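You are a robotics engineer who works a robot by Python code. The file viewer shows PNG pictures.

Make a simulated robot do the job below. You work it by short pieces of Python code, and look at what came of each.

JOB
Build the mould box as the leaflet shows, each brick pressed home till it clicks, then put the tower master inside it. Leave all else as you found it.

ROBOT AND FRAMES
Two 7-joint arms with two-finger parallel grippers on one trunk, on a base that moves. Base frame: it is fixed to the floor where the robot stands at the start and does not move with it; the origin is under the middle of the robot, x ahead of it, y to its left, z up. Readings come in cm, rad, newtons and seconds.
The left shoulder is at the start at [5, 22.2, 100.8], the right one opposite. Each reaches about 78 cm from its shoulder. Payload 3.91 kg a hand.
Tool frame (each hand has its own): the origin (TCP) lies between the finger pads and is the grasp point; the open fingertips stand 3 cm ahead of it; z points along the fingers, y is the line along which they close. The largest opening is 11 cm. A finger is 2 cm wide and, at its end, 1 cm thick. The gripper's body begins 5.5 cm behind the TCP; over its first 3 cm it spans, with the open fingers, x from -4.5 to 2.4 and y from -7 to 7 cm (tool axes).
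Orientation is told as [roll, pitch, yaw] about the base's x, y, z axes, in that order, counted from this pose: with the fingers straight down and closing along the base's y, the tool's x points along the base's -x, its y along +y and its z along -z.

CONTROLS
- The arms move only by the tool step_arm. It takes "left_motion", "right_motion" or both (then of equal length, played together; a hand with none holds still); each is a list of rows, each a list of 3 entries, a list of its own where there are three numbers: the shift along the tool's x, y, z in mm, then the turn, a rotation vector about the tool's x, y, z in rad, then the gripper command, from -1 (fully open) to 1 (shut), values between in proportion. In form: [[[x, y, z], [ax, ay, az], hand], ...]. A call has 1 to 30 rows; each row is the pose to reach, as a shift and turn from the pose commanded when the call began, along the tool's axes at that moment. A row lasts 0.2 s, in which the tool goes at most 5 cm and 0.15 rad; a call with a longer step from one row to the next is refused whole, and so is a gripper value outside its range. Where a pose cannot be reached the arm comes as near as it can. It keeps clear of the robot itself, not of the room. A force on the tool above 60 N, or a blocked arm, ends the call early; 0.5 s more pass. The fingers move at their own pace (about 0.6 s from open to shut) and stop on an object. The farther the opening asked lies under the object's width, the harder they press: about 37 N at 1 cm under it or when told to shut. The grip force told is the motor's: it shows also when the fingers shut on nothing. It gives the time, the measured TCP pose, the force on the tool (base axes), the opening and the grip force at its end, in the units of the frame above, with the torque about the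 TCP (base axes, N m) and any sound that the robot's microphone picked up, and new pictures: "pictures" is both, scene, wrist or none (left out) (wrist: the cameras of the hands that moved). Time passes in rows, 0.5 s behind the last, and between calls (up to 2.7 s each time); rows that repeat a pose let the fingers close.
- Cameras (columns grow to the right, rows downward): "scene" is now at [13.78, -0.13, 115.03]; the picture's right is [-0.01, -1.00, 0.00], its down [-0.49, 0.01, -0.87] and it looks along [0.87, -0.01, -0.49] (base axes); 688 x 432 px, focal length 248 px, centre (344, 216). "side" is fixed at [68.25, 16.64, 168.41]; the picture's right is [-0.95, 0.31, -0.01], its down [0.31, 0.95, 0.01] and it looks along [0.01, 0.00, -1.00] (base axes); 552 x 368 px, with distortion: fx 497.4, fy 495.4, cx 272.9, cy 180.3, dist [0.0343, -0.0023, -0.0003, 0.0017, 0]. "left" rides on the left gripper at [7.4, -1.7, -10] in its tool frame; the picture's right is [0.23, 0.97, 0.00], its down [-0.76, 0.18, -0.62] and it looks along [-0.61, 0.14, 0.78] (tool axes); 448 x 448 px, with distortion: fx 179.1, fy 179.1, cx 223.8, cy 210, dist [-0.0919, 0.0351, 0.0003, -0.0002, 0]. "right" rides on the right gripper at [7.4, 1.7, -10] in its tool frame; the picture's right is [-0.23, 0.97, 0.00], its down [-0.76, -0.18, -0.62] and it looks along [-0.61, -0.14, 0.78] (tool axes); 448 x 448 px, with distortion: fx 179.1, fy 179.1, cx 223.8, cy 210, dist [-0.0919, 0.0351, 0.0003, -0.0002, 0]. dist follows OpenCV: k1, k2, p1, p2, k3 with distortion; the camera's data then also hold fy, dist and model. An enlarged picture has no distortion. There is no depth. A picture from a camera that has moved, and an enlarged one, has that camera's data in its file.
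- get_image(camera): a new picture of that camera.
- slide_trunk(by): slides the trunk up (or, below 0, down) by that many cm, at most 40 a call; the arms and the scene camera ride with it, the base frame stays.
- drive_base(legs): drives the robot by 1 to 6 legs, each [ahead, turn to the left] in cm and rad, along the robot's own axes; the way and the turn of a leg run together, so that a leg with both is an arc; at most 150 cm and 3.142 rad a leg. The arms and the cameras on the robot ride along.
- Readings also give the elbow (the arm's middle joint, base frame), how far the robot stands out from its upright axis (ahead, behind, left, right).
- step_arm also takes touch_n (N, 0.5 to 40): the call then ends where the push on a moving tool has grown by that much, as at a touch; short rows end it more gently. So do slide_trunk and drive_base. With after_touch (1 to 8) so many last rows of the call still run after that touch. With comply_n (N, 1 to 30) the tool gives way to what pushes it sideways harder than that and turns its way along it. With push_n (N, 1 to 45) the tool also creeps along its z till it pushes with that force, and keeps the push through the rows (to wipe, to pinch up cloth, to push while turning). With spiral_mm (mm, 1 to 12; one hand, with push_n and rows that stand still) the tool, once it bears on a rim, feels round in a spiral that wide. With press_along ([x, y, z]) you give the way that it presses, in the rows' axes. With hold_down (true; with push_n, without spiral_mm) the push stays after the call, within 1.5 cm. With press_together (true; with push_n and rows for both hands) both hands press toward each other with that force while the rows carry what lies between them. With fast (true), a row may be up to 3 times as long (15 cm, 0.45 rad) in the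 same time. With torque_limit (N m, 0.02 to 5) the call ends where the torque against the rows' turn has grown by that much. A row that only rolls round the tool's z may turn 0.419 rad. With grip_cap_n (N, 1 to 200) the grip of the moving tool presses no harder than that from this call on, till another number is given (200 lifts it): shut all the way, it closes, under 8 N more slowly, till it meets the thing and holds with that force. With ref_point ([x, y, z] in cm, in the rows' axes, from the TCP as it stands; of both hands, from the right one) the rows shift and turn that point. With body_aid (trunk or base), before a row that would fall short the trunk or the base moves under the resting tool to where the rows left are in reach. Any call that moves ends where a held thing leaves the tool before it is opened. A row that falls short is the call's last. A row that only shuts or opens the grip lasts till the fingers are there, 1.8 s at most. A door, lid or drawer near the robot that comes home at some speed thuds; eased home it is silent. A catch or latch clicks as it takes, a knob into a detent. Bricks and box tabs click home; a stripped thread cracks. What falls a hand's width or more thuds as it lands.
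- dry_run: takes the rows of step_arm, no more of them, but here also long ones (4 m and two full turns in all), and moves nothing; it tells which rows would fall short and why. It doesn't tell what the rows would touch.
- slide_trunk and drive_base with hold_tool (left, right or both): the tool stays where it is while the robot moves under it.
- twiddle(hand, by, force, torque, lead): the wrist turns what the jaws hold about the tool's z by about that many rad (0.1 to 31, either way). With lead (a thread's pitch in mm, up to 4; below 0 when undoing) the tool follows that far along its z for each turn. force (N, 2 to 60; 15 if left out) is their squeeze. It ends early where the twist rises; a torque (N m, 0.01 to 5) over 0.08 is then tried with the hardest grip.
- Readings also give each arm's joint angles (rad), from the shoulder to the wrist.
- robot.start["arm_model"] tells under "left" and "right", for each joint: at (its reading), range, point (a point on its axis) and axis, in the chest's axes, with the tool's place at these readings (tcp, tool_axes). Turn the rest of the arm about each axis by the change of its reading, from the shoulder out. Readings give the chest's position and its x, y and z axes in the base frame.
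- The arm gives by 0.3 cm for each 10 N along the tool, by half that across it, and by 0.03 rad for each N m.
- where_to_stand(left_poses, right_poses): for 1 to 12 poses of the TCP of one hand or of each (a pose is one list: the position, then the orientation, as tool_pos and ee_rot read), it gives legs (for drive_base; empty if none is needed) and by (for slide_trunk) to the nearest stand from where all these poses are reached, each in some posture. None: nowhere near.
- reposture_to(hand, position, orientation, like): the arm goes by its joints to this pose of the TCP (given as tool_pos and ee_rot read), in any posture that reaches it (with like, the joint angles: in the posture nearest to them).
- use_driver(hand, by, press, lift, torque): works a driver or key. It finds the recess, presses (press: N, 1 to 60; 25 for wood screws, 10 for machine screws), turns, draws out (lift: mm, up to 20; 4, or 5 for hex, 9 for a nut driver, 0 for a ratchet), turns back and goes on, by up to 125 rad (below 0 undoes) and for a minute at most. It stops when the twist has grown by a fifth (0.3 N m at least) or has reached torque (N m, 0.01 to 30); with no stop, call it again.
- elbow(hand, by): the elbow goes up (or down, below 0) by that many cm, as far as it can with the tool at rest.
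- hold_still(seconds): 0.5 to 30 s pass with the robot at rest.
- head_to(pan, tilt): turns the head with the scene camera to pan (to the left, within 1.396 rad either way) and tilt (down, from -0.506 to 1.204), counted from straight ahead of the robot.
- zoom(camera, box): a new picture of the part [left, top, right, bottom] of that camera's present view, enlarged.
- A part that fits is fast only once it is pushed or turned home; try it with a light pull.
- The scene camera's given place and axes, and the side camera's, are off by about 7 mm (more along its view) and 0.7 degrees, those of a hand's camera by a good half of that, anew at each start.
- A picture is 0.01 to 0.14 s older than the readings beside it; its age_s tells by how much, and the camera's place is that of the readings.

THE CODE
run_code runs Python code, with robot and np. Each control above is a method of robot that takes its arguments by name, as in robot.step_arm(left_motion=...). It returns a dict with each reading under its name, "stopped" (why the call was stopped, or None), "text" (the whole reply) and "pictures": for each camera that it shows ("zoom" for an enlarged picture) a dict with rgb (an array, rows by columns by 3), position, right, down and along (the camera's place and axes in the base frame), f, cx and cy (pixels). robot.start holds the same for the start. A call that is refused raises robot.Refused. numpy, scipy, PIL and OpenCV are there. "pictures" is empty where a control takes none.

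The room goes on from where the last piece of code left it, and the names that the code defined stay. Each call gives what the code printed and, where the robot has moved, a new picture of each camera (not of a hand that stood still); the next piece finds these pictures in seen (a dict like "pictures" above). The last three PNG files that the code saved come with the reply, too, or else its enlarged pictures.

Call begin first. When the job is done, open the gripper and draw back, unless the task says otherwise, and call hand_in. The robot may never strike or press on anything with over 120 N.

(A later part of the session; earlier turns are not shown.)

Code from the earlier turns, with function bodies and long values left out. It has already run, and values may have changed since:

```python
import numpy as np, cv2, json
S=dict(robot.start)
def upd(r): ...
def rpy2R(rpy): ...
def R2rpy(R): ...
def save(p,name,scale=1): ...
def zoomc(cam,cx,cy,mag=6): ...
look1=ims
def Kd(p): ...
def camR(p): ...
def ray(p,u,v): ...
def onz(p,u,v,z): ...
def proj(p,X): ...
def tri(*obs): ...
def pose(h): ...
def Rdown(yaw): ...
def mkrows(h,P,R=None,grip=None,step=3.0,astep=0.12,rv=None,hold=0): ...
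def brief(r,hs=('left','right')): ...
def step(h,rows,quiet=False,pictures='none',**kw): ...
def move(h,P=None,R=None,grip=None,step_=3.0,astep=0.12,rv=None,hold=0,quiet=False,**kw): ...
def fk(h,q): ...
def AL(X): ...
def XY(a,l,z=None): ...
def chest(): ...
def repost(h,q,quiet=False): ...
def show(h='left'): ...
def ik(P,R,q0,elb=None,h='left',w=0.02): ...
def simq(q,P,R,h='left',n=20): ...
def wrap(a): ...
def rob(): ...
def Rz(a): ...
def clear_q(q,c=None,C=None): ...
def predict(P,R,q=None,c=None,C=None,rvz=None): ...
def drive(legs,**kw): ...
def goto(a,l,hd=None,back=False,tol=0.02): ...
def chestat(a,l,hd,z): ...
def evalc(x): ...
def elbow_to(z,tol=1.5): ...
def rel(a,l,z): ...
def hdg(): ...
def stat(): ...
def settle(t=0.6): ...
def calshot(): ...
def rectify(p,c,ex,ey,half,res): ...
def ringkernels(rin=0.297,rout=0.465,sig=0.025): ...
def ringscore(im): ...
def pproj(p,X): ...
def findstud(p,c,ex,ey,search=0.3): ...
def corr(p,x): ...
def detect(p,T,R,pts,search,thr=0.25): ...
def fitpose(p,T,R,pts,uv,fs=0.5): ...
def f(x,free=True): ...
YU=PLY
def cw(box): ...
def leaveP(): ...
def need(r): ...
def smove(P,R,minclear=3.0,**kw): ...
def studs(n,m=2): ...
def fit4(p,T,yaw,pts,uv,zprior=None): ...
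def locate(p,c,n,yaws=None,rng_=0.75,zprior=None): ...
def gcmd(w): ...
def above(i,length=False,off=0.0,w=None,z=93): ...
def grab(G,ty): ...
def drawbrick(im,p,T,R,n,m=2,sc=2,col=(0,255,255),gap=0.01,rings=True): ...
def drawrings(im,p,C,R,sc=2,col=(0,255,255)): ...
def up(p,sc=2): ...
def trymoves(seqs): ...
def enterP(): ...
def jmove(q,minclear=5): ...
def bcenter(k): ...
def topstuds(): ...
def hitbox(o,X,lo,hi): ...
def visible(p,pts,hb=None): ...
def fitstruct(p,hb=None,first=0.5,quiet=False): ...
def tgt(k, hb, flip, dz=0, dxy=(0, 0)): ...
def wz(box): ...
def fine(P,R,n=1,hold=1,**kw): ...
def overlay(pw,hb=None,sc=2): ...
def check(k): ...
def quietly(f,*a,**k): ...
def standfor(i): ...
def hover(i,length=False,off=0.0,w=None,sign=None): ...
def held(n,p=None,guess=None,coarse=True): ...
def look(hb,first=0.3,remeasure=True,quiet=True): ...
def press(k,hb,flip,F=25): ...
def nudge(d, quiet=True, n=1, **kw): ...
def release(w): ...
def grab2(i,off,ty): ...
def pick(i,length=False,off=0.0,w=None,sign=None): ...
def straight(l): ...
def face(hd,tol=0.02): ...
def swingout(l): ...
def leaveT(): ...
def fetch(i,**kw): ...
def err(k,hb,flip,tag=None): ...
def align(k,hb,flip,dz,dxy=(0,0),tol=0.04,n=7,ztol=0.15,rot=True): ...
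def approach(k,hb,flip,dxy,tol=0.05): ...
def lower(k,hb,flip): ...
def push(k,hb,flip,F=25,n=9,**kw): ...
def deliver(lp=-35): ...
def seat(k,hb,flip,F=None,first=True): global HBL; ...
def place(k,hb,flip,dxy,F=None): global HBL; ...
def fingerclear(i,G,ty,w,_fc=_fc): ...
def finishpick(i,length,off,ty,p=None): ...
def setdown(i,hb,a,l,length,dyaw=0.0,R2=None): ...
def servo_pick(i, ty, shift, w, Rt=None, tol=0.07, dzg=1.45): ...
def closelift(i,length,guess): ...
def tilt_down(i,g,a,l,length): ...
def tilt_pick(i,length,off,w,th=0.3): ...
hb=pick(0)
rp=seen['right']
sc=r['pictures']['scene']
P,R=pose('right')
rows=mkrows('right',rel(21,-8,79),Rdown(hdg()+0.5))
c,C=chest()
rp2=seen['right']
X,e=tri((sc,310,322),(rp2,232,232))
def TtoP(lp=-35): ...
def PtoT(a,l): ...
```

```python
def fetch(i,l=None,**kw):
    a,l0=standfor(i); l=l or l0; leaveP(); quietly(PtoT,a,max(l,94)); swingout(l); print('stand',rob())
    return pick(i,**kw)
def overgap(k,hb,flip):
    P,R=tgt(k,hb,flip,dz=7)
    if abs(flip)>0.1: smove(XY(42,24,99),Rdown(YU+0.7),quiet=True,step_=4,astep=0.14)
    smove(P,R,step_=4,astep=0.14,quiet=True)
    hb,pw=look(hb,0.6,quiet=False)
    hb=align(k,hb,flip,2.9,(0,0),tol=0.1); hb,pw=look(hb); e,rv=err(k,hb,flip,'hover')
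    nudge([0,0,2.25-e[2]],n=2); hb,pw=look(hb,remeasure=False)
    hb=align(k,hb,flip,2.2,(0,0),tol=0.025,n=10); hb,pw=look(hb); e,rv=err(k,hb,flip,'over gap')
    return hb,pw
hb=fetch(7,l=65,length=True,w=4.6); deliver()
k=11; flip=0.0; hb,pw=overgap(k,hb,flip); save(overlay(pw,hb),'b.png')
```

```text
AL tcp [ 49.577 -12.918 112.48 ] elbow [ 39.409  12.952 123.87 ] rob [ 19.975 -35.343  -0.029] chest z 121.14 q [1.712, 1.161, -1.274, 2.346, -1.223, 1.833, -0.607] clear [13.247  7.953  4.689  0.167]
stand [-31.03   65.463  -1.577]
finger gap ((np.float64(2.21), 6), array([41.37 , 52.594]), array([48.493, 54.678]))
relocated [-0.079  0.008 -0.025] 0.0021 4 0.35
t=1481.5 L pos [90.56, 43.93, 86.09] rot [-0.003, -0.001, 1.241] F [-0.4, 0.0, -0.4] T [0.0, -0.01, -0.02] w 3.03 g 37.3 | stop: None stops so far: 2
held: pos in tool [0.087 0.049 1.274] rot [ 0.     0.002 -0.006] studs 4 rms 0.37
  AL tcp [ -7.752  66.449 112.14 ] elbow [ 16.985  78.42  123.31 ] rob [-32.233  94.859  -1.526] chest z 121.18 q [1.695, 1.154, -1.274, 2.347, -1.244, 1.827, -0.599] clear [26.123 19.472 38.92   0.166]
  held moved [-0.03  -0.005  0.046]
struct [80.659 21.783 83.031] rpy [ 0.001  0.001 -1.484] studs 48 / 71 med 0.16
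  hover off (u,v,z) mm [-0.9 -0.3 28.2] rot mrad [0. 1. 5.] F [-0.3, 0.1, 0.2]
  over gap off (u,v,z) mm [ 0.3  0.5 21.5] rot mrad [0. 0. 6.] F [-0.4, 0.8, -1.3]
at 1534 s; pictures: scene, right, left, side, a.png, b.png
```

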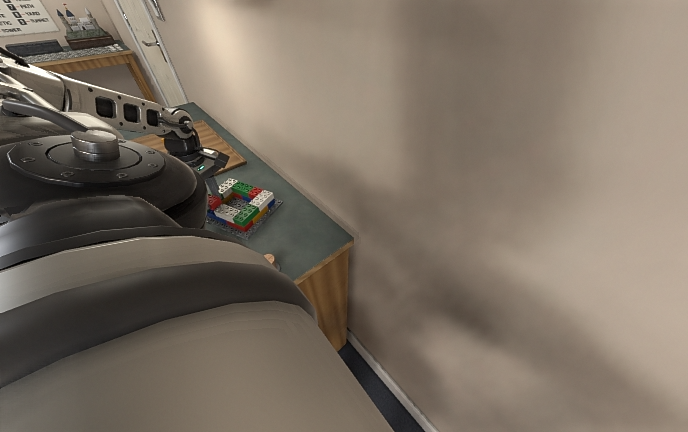

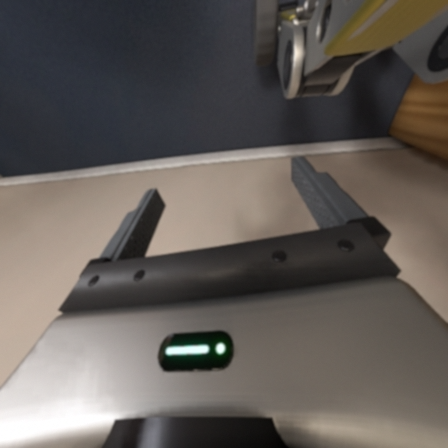

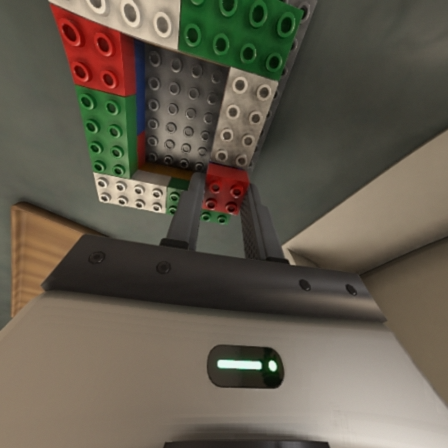

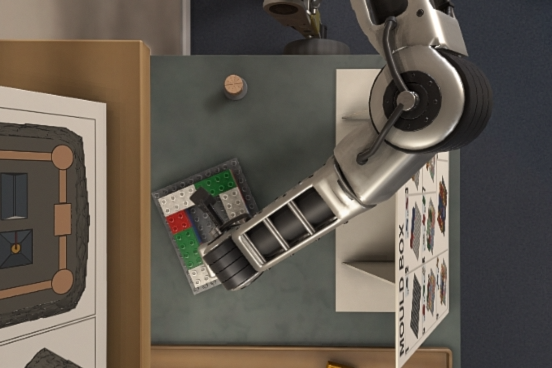

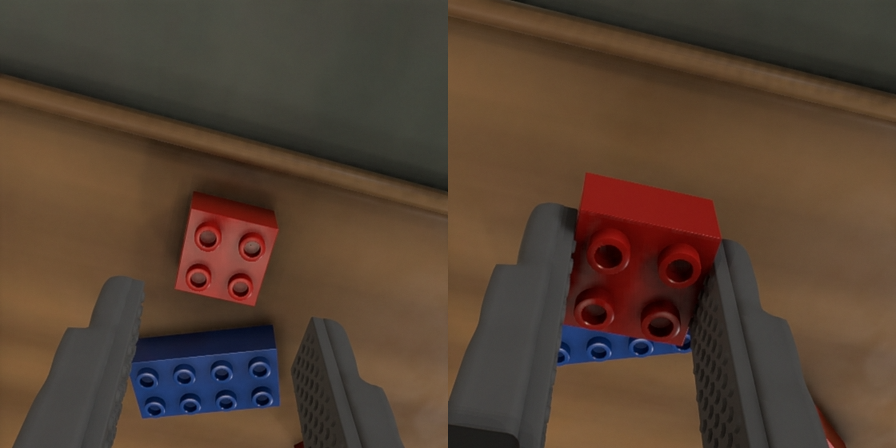

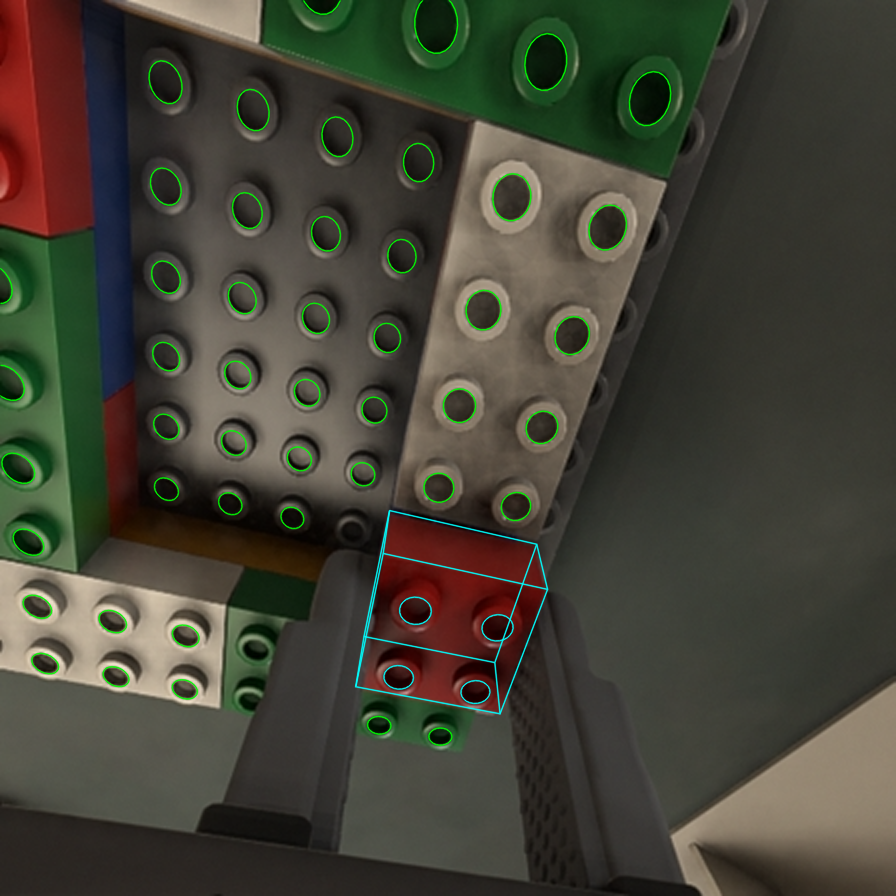

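```python
def intogap(k,hb,flip,n=4):
    for it in range(n):
        e,rv=err(k,hb,flip)
        r=quietly(nudge,[0,0,0.85-e[2]],n=12,touch_n=3); hb,pw=look(hb,remeasure=False); e,rv=err(k,hb,flip,'down '+str(r['stopped'] is not None))
        if e[2]<1.3: return hb,pw,True
        if np.abs(e[:2]).max()>0.3: break
        nudge([0,0,0.25]); nudge([-e[0],-e[1]*0.7,0]); hb,pw=look(hb,remeasure=False); err(k,hb,flip,'lifted')
    return hb,pw,False
hb,pw,ok=intogap(k,hb,flip); save(overlay(pw,hb),'b.png')
```

```text
down False off (u,v,z) mm [ 0.1 -0.7  8.8] rot mrad [1. 1. 3.] F [0.4, 0.2, 0.0]
at 1538 s; pictures: scene, left, side, b.png
```

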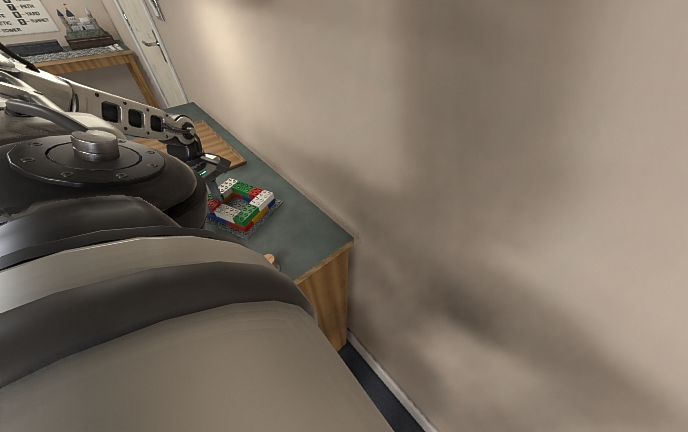

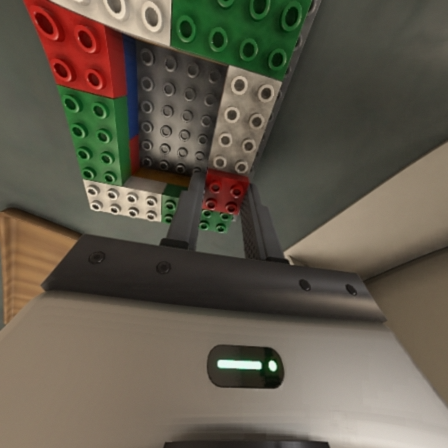

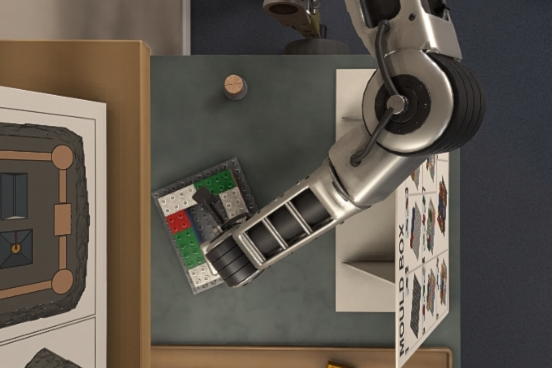

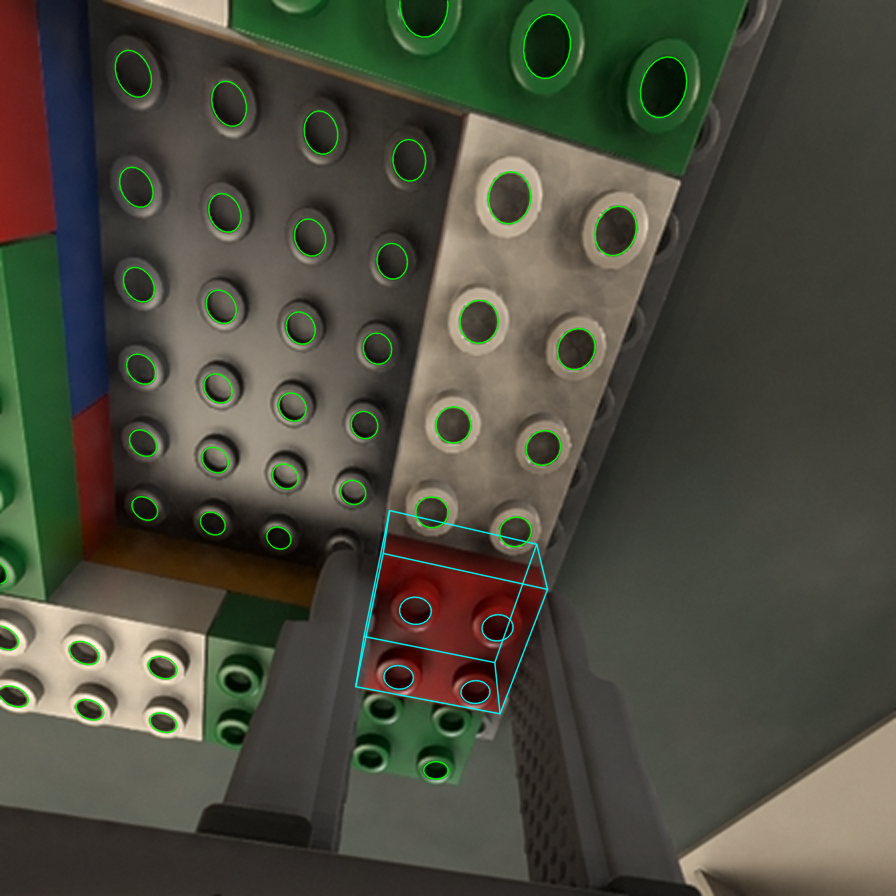

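```python
hb=align(k,hb,flip,0.8,(0,0),tol=0.05,rot=False); seat(k,hb,flip,F=22); stat()
```

```text
touch off (u,v,z) mm [0.3 0.1 3.3] rot mrad [1. 2. 1.] F [0.2, 0.0, 0.2]
t=1545.8 L pos [75.58, 24.53, 88.19] rot [-0.004, 0.006, 1.673] F [-1.0, 0.4, 22.1] T [-0.26, 0.17, -0.12] w 3.03 g 37.3 | stop: None heard: click stops so far: 2
  pushed off (u,v,z) mm [0.1 0.1 0.1] rot mrad [ 3. -3.  2.] F [-1.0, -0.7, 21.7]
released at [-0.1, -1.5, 8.7] now [0.1, 0.3, -0.4] w 4.28 []
struct [80.758 21.713 83.109] rpy [ 0.    0.   -1.48] studs 55 / 76 med 0.15
  placed brick off mm [-0.168 -0.025 -0.364] 4
PLACED 11
  AL tcp [36.496 30.497 94.78 ] elbow [ 16.888  13.924 126.82 ] rob [ 20.153 -35.842  -0.055] chest z 121.41 q [1.094, 2.053, -1.669, 1.457, -1.26, 1.086, -1.798] clear [ 7.951 15.014 17.841  0.513]
at 1550 s; pictures: scene, left, side, b.png
```

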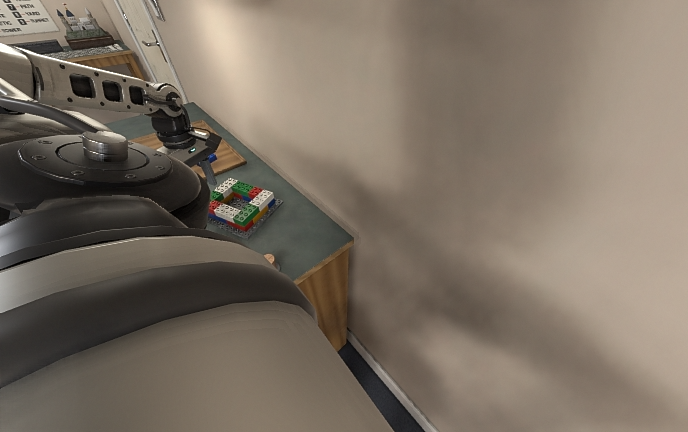

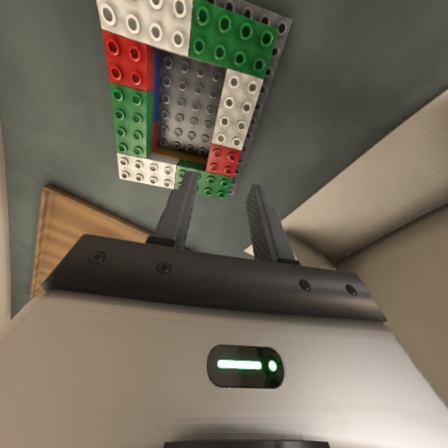

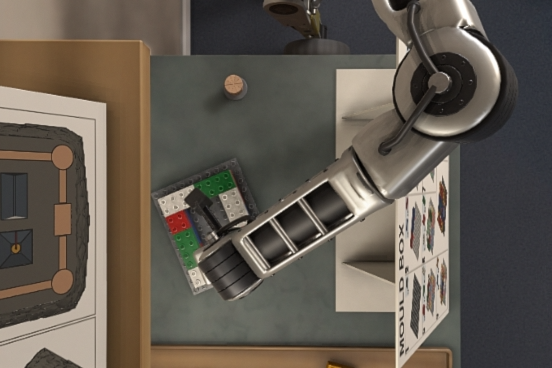

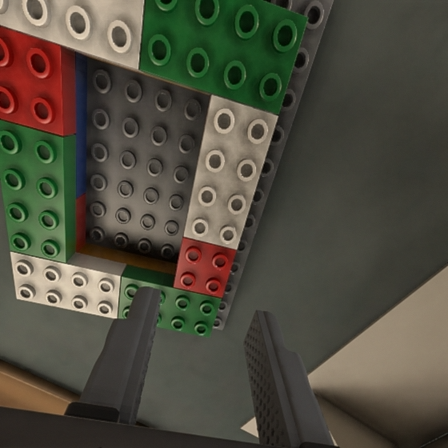

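```python
hb=fetch(17); deliver(); place(14,hb,0.0,(0,0),F=26); stat()
```

```text
AL tcp [ 51.352 -14.058 112.39 ] elbow [ 41.138  11.725 123.63 ] rob [ 20.153 -35.842  -0.055] chest z 121.58 q [1.677, 1.154, -1.272, 2.325, -1.264, 1.822, -0.627] clear [14.434  8.402  2.939  0.185]
stand [-32.632  95.593  -1.613]
finger gap ((np.float64(3.2), 21), array([12.685, 67.217]), array([20.447, 71.087]))
relocated [ 0.051  0.247 -0.137] -0.0015 6 0.02
t=1585.6 L pos [67.82, 67.48, 86.29] rot [0.001, -0.003, 1.52] F [-0.3, 0.1, 0.5] T [0.0, -0.02, 0.01] w 3.03 g 36.5 | stop: None stops so far: 2
held: pos in tool [-0.089  0.042  1.486] rot [ 0.001  0.002 -0.016] studs 6 rms 0.34
  AL tcp [-10.601  65.143 112.37 ] elbow [ 15.084  74.833 123.71 ] rob [-32.632  95.593  -1.613] chest z 121.39 q [1.703, 1.154, -1.281, 2.339, -1.239, 1.826, -0.609] clear [26.88  20.818 40.735  0.174]
struct [80.719 21.731 83.029] rpy [-0.001 -0.001 -1.481] studs 49 / 79 med 0.16
  hover off (u,v,z) mm [ 0.2 -0.8 28.5] rot mrad [ 2. -5.  3.] F [0.7, -1.3, 0.2]
  low off (u,v,z) mm [ 1.2 -2.1  9.7] rot mrad [ 3. -5.  3.] F [0.9, 0.4, -0.3]
  aligned off (u,v,z) mm [-0.2 -0.   8.6] rot mrad [ 2. -5.  4.] F [-0.3, -0.6, -0.2]
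  touch off (u,v,z) mm [-1.3 -0.3  4.3] rot mrad [ 2. -5.  4.] F [-0.8, 0.1, 0.3]
  lifted off (u,v,z) mm [-0.2 -0.2  7.1] rot mrad [ 3. -5.  4.] F [0.1, -1.0, -0.4]
  touch off (u,v,z) mm [-0.3  0.1  3.5] rot mrad [ 2. -4.  0.] F [0.7, -0.4, 0.0]
t=1631.7 L pos [84.97, 27.58, 90.36] rot [-0.005, -0.004, 1.677] F [0.6, -4.5, 24.1] T [0.11, 0.2, -0.14] w 3.03 g 36.9 | stop: None heard: click stops so far: 2
  pushed off (u,v,z) mm [-0.1  0.   0.2] rot mrad [5. 5. 2.] F [-0.2, -4.1, 24.8]
released at [-1.6, -1.2, 10.1] now [0.4, -0.2, -0.3] w 4.23 []
struct [80.813 21.902 83.039] rpy [ 0.     0.    -1.475] studs 65 / 84 med 0.16
  placed brick off mm [0.151 0.112 0.505] 6
PLACED 14
  AL tcp [44.725 36.495 96.77 ] elbow [ 24.975  17.109 123.65 ] rob [ 19.532 -34.769  -0.037] chest z 121.22 q [0.819, 1.724, -1.251, 1.018, -1.248, 1.269, -1.859] clear [ 9.568 12.337  9.516  0.738]
at 1637 s; pictures: scene, right, left, side, a.png, b.png
```

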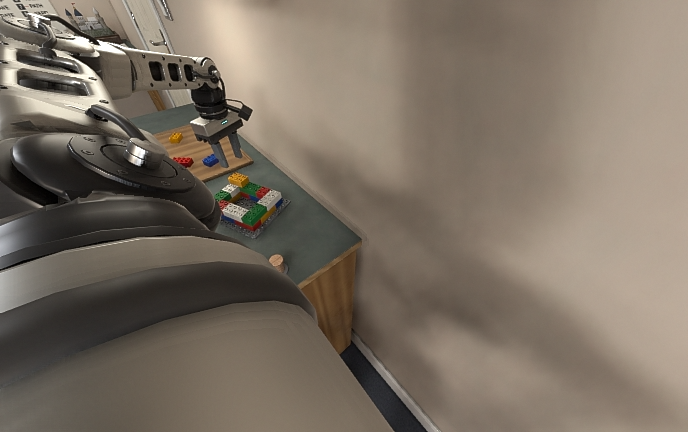

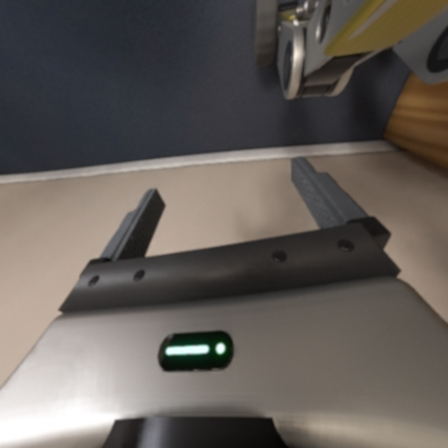

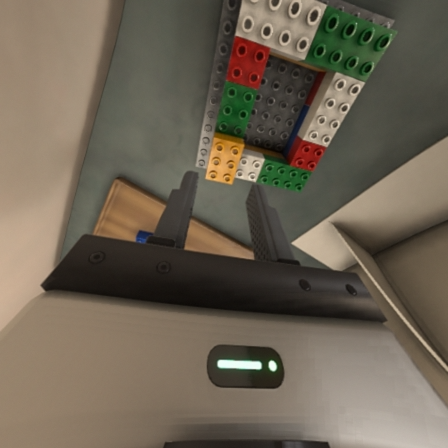

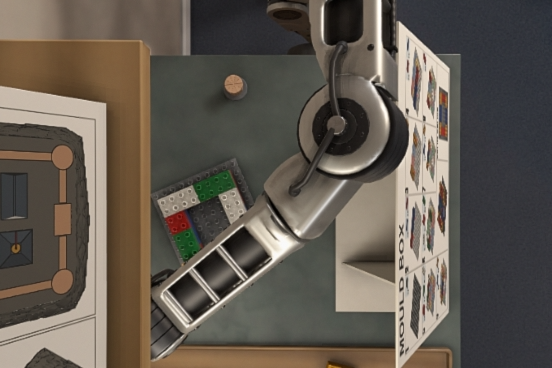

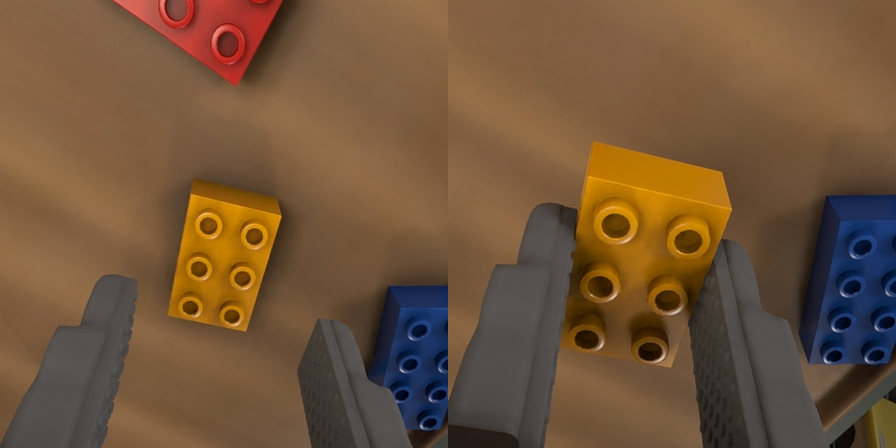

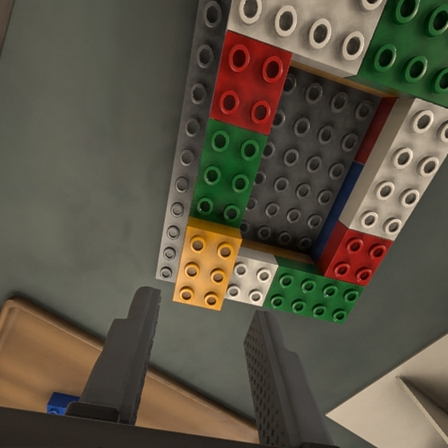

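```python
def TtoP(lp=-35):
    need(goto(-34,20)); need(goto(-33.5,-33)); need(goto(8,lp))
    need(drive([[18.5-rob()[0],0]]))
hb=fetch(6,l=70); deliver(); place(15,hb,0.0,(0.25,0)); stat()
```

```text
AL tcp [ 49.562 -12.535 112.26 ] elbow [ 39.473  13.182 123.49 ] rob [ 19.529 -34.76   -0.037] chest z 121.36 q [1.703, 1.164, -1.295, 2.347, -1.246, 1.812, -0.614] clear [12.944  7.781  4.636  0.166]
stand [-30.75   69.535  -1.579]
finger gap ((np.float64(3.59), 2), array([42.281, 55.579]), array([46.656, 63.317]))
relocated [ 0.114 -0.018 -0.025] 0.0023 8 0.14
t=1672.7 L pos [91.98, 49.84, 86.13] rot [-0.003, 0.007, 0.039] F [0.1, 1.4, -0.4] T [0.0, -0.01, 0.01] w 3.06 g 37.4 | stop: None stops so far: 2
held: pos in tool [0.298 0.027 1.259] rot [ 0.001  0.002 -0.001] studs 8 rms 0.24
  AL tcp [ -7.233  65.899 112.49 ] elbow [ 17.606  78.28  123.57 ] rob [-32.218  93.71   -1.51 ] chest z 121.5 q [1.688, 1.161, -1.274, 2.354, -1.253, 1.822, -0.599] clear [25.3   18.981 38.464  0.159]
struct [80.781 21.859 83.022] rpy [ 0.    -0.003 -1.474] studs 53 / 60 med 0.16
  hover off (u,v,z) mm [ 1.7 -0.7 29.4] rot mrad [ 3. -0. -3.] F [-0.3, 0.4, 0.6]
  low off (u,v,z) mm [2.2 0.  8.8] rot mrad [ 3. -1. -3.] F [-0.3, -0.4, -0.7]
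  aligned off (u,v,z) mm [-0.  -0.   8.7] rot mrad [ 4. -1. -2.] F [-0.4, -0.3, -0.1]
  touch off (u,v,z) mm [0.2 0.  3.8] rot mrad [ 3. -0. -6.] F [-0.7, 0.8, 0.0]
t=1722.6 L pos [85.58, 22.6, 90.12] rot [-0.008, 0.003, 1.666] F [1.1, -1.2, 30.4] T [-0.14, 0.24, -0.12] w 3.06 g 36.5 | stop: None heard: click stops so far: 2
  pushed off (u,v,z) mm [ 0.2 -0.1  0.2] rot mrad [ 8. -1. -3.] F [0.1, -1.6, 30.9]
released at [-0.3, -0.9, 8.2] now [0.9, -0.1, -0.6] w 4.22 []
struct [80.96  21.942 83.031] rpy [ 0.    -0.002 -1.474] studs 71 / 76 med 0.17
  placed brick off mm [ 0.283 -0.085  0.749] 8
PLACED 15
  AL tcp [46.598 31.612 96.54 ] elbow [ 23.97   15.871 123.59 ] rob [ 17.969 -35.796  -0.028] chest z 121.59 q [0.768, 1.7, -1.147, 1.15, -1.316, 1.272, -1.707] clear [ 9.246 12.242  7.599  0.735]
at 1728 s; pictures: scene, right, left, side, a.png, b.png
```

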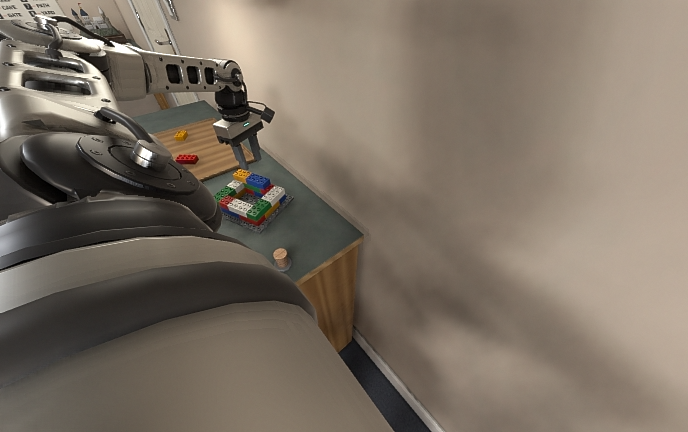

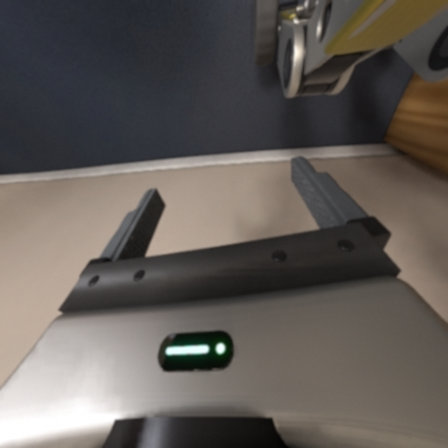

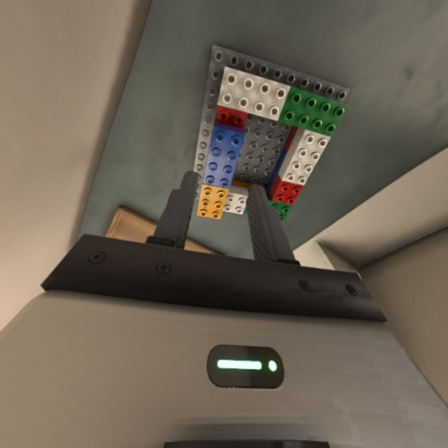

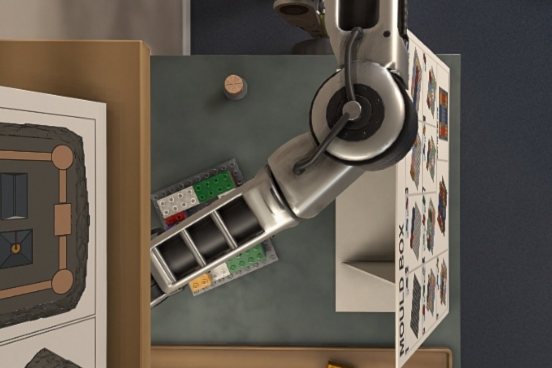

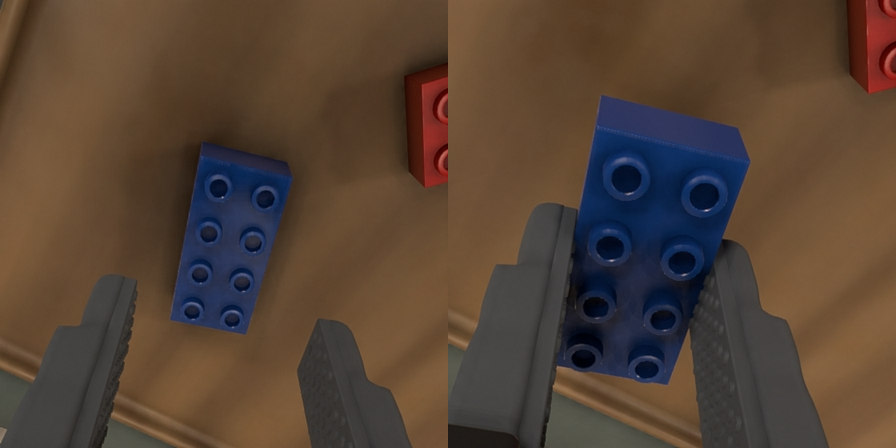

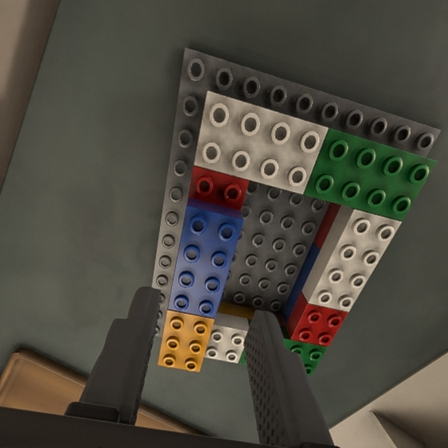

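```python
hb=fetch(5); deliver(); place(16,hb,0.0,(0.25,0),F=26); stat()
```

```text
AL tcp [ 48.02  -13.933 111.83 ] elbow [ 37.826  12.422 124.17 ] rob [ 17.969 -35.796  -0.028] chest z 121.79 q [1.731, 1.159, -1.358, 2.36, -1.26, 1.78, -0.6] clear [12.85   7.677  6.19   0.153]
stand [-32.77  106.589  -1.596]
finger gap ((np.float64(10.58), 1), array([23.502, 79.957]), array([26.416, 87.647]))
relocated [0.081 0.054 0.007] -0.0007 6 0.09
t=1763.4 L pos [80.49, 78.56, 86.22] rot [0.001, 0.0, -0.428] F [-0.1, 0.1, 0.1] T [-0.03, 0.01, 0.0] w 3.03 g 36.8 | stop: None stops so far: 2
held: pos in tool [0.073 0.021 1.414] rot [-0.     0.003  0.001] studs 6 rms 0.42
  AL tcp [-10.44   76.852 112.83 ] elbow [ 15.481  86.994 123.78 ] rob [-32.767 106.579  -1.596] chest z 121.66 q [1.676, 1.157, -1.253, 2.346, -1.246, 1.829, -0.602] clear [35.196 20.777 40.651  0.167]
struct [80.875 21.952 82.982] rpy [-0.    -0.001 -1.473] studs 39 / 42 med 0.17
  hover off (u,v,z) mm [ 3.4  0.5 28.5] rot mrad [ 1. -4. -4.] F [0.6, 0.1, -0.1]
  low off (u,v,z) mm [ 5.7 -0.9  8.6] rot mrad [ 0. -4. -4.] F [-0.4, -0.3, -0.7]
  aligned off (u,v,z) mm [-0.1  0.7  8.1] rot mrad [ 1. -4. -5.] F [-0.5, 0.3, -0.4]
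  touch off (u,v,z) mm [0.3 0.  4.4] rot mrad [ 0. -3. -5.] F [0.1, 0.1, 0.8]
  lifted off (u,v,z) mm [ 0.3 -0.1  6.5] rot mrad [ 1. -4. -4.] F [0.7, -0.7, 0.3]
  touch off (u,v,z) mm [-0.2 -0.1  3.5] rot mrad [ 2. -3. -4.] F [0.6, 0.1, 0.4]
t=1814.9 L pos [86.27, 16.87, 90.24] rot [0.0, 0.001, 1.671] F [-3.7, -2.5, 25.0] T [0.11, 0.25, -0.01] w 3.03 g 37.3 | stop: None heard: click stops so far: 2
  pushed off (u,v,z) mm [-0.2 -0.1  0.1] rot mrad [ 3.  2. -1.] F [-2.7, -2.2, 25.9]
released at [-1.2, -2.2, 7.9] now [0.3, -0.1, -0.1] w 4.22 []
struct [80.974 21.818 83.238] rpy [-0.001 -0.003 -1.473] studs 55 / 58 med 0.19
  placed brick off mm [-0.118 -0.002 -0.106] 6
PLACED 16
  AL tcp [49.285 26.472 96.91 ] elbow [ 23.628  16.193 124.47 ] rob [ 18.083 -35.362  -0.044] chest z 121.21 q [0.78, 1.751, -1.129, 1.401, -1.374, 1.267, -1.473] clear [ 9.39  11.495  5.155  0.74 ]
at 1820 s; pictures: scene, right, left, side, a.png, b.png
```

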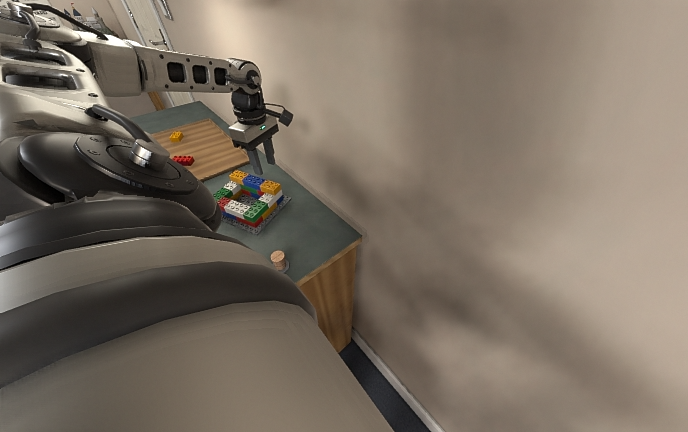

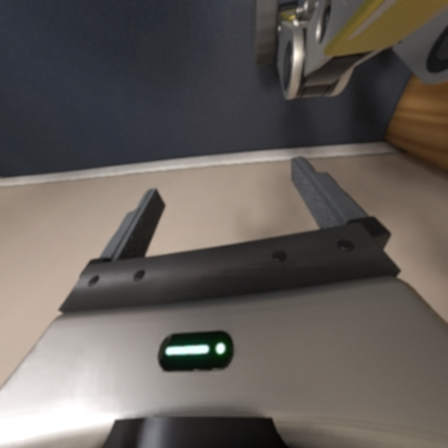

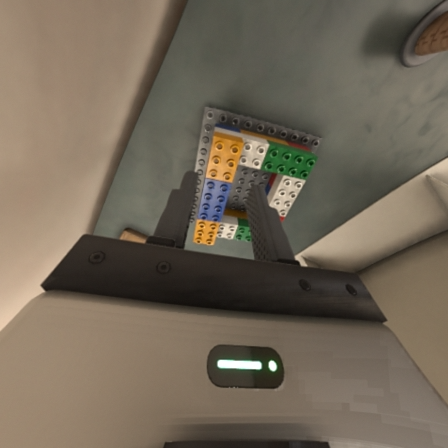

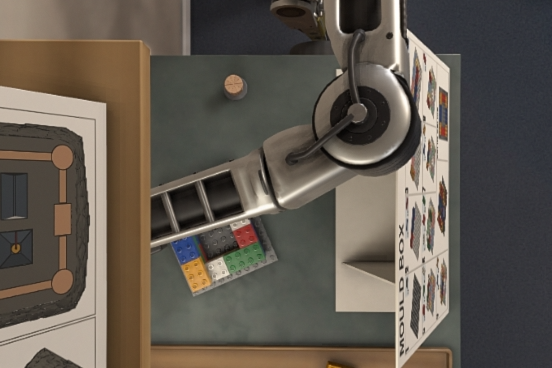

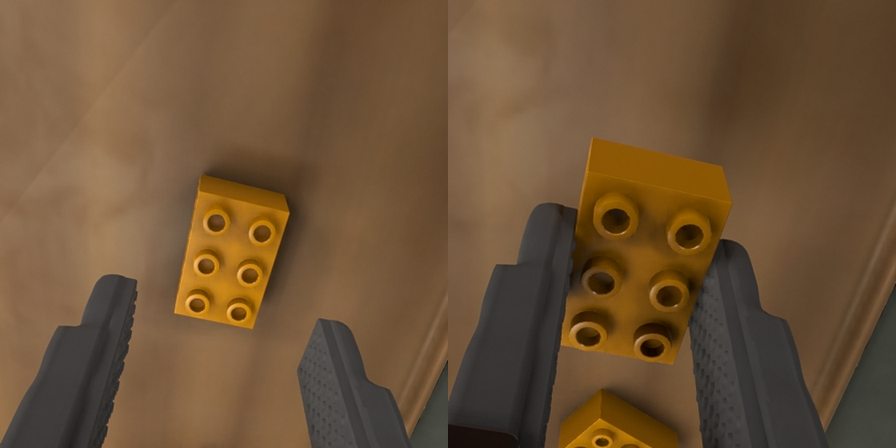

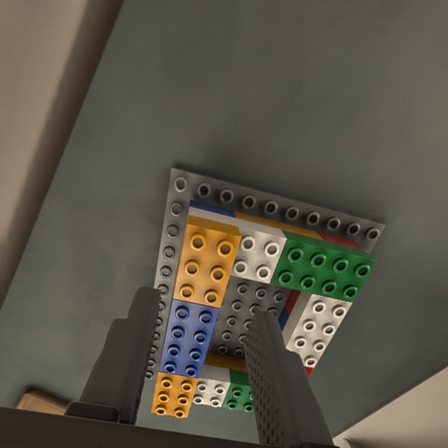

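```python
hb=fetch(14); deliver(); place(17,hb,np.pi/2,(0,-0.25)); stat()
```

```text
AL tcp [ 48.88  -13.799 112.1  ] elbow [ 39.213  12.377 123.06 ] rob [ 18.083 -35.362  -0.044] chest z 120.47 q [1.712, 1.133, -1.274, 2.327, -1.225, 1.834, -0.595] clear [12.416  8.695  5.278  0.173]
stand [-31.959  85.331  -1.571]
finger gap ((np.float64(1.86), 15), array([20.777, 58.303]), array([23.182, 65.9  ]))
relocated [0.02  0.202 0.026] 0.0086 8 0.35
t=1855.3 L pos [71.25, 59.23, 86.24] rot [-0.001, -0.001, -0.353] F [0.4, 0.1, 0.7] T [-0.03, 0.02, 0.01] w 3.02 g 36.6 | stop: None stops so far: 2
held: pos in tool [0.132 0.023 1.317] rot [ 0.     0.002 -0.   ] studs 8 rms 0.71
  AL tcp [ -7.529  66.142 112.12 ] elbow [ 17.01   78.606 123.45 ] rob [-32.769  93.83   -1.509] chest z 121.49 q [1.672, 1.157, -1.264, 2.356, -1.26, 1.824, -0.597] clear [25.56  19.372 38.801  0.157]
  held moved [-0.036  0.012  0.06 ]
struct [80.921 21.869 83.054] rpy [ 0.    -0.001 -1.473] studs 54 / 62 med 0.15
  hover off (u,v,z) mm [-0.6 -3.3 30.1] rot mrad [3. 2. 0.] F [0.2, -0.1, 0.0]
  low off (u,v,z) mm [ 2.2 -3.8  7.4] rot mrad [ 3.  2. -0.] F [-0.1, -0.5, -0.1]
  aligned off (u,v,z) mm [ 0.1 -0.4  7.6] rot mrad [4. 2. 0.] F [-0.4, -0.1, 0.5]
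  touch off (u,v,z) mm [-0.5 -0.8  4.5] rot mrad [3. 1. 0.] F [0.4, -0.3, 0.2]
  lifted off (u,v,z) mm [ 0.3 -0.4  6.6] rot mrad [3. 1. 0.] F [-0.2, 2.1, -0.2]
  touch off (u,v,z) mm [0.2 0.3 4.5] rot mrad [ 3.  2. -1.] F [1.0, 0.1, 0.2]
  lifted off (u,v,z) mm [-0.   0.2  7.1] rot mrad [3. 1. 0.] F [0.3, 0.2, -1.0]
  touch off (u,v,z) mm [-0.1  0.2  3.7] rot mrad [-2. -3.  0.] F [0.2, -0.2, -1.1]
t=1913.1 L pos [80.23, 28.41, 90.21] rot [0.005, 0.004, -3.042] F [-0.5, -4.9, 29.9] T [-0.16, 0.22, -0.06] w 3.02 g 36.9 | stop: None heard: click stops so far: 2
  pushed off (u,v,z) mm [-0.1  0.3  0.4] rot mrad [ 1. -2.  2.] F [-0.3, -3.2, 28.6]
released at [0.2, -2.5, 7.3] now [-0.5, -0.2, 0.7] w 4.25 []
struct [80.97  22.168 82.892] rpy [ 0.002 -0.001 -1.473] studs 71 / 76 med 0.13
  placed brick off mm [-0.034  0.048  0.121] 8
PLACED 17
  AL tcp [39.921 35.57  96.56 ] elbow [ 21.448  16.156 126.4  ] rob [ 18.101 -35.451  -0.044] chest z 121.33 q [0.749, 1.848, -1.354, 1.121, -1.094, 1.155, -0.354] clear [ 9.907 12.487 12.74   0.718]
at 1918 s; pictures: scene, right, left, side, a.png, b.png
```

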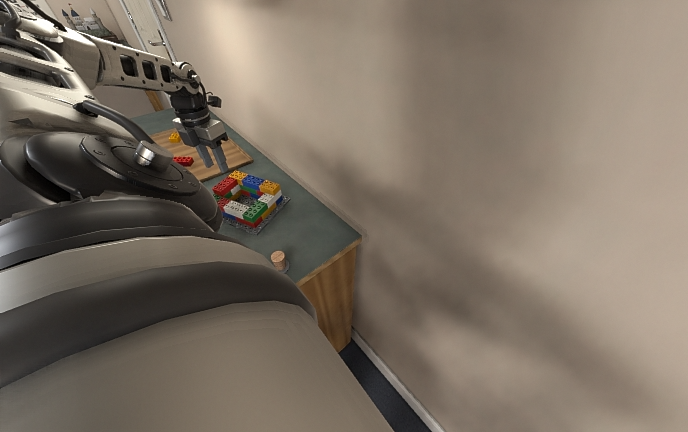

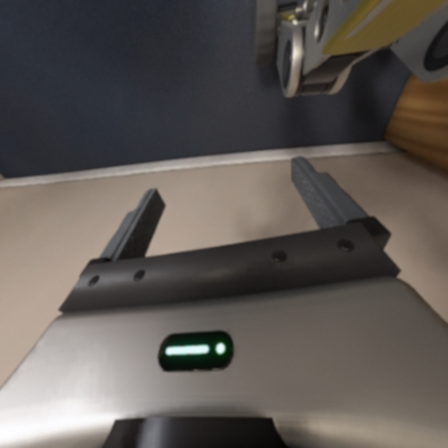

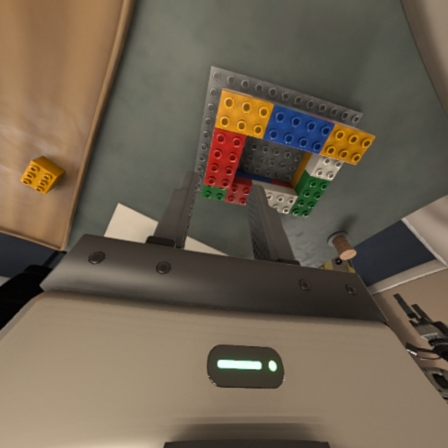

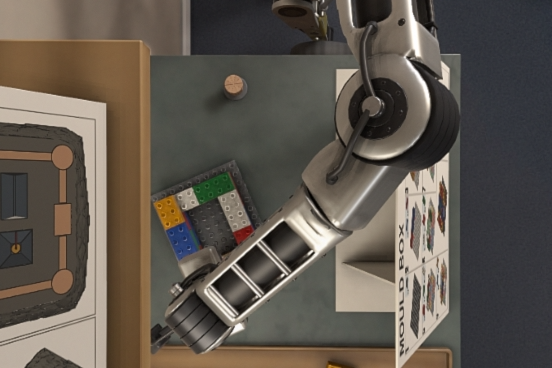

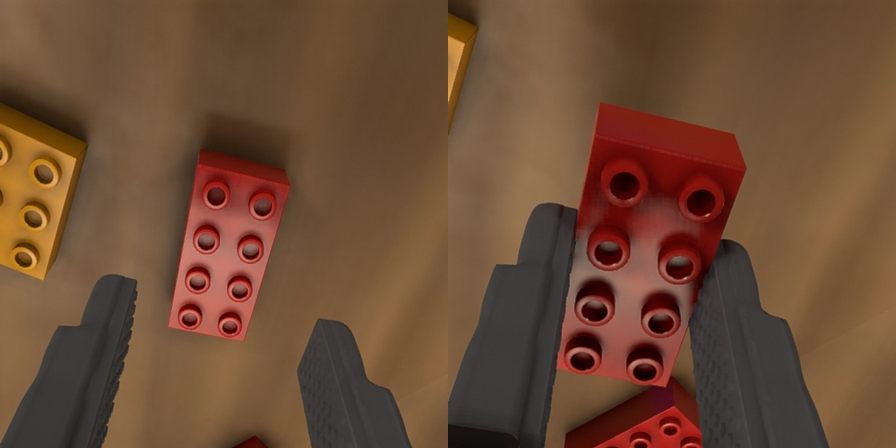

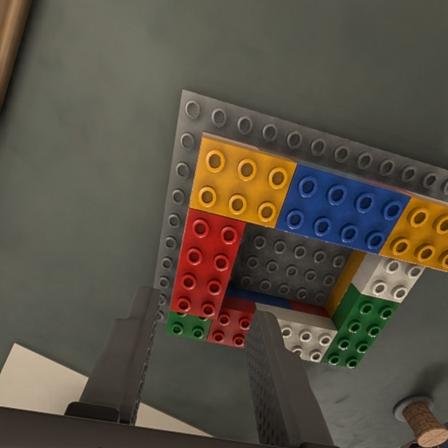

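```python
hb=fetch(2); deliver(); place(18,hb,np.pi/2,(0,-0.25)); stat()
```

```text
AL tcp [ 48.942 -13.863 112.56 ] elbow [ 39.324  12.191 123.47 ] rob [ 18.098 -35.441  -0.044] chest z 120.45 q [1.731, 1.131, -1.288, 2.32, -1.22, 1.834, -0.59] clear [12.396  8.543  5.302  0.173]
stand [-32.584  76.527  -1.573]
finger gap ((np.float64(10.87), 15), array([32.182, 61.329]), array([38.703, 68.227]))
relocated [-0.088  0.057  0.052] 0.0036 8 0.05
t=1956.8 L pos [84.72, 57.62, 86.2] rot [0.003, -0.003, 2.11] F [0.1, -0.2, 0.5] T [0.02, 0.05, 0.01] w 3.07 g 36.9 | stop: None stops so far: 2
held: pos in tool [0.004 0.05  1.387] rot [-0.002  0.002  0.007] studs 8 rms 0.26
  AL tcp [ -9.01   64.585 111.76 ] elbow [ 16.333  75.73  122.94 ] rob [-32.331  94.272  -1.57 ] chest z 120.63 q [1.707, 1.159, -1.283, 2.346, -1.241, 1.826, -0.604] clear [25.87  20.192 39.505  0.167]
struct [80.993 22.145 83.028] rpy [ 0.004 -0.    -1.472] studs 45 / 65 med 0.16
  hover off (u,v,z) mm [-0.5 -2.8 30.2] rot mrad [ 3. -1. -3.] F [0.5, 0.5, -0.4]
  low off (u,v,z) mm [ 1.4 -3.3  7.3] rot mrad [ 4. -0. -2.] F [-0.5, -1.2, -0.6]
  aligned off (u,v,z) mm [0.2 0.  7.3] rot mrad [ 4. -1. -3.] F [-0.1, 0.1, 0.1]
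  touch off (u,v,z) mm [-0.1  0.   4.1] rot mrad [ 6. -1.  0.] F [0.0, -0.8, 0.2]
t=2008.3 L pos [81.47, 15.83, 90.14] rot [0.0, 0.008, -3.044] F [-3.0, -2.4, 29.5] T [-0.13, 0.36, -0.1] w 3.07 g 36.8 | stop: None stops so far: 2
  pushed off (u,v,z) mm [-0.1  0.2  1. ] rot mrad [6. 1. 2.] F [-2.6, -3.4, 29.4]
NOT PLACED
  AL tcp [44.829 24.01  90.13 ] elbow [ 22.086  16.661 125.01 ] rob [ 18.312 -35.122  -0.037] chest z 120.47 q [0.696, 1.819, -1.33, 1.576, -1.342, 0.958, 0.15] clear [ 9.15  13.697  7.796  0.747]
at 2009 s; pictures: scene, right, left, side, a.png, b.png
```

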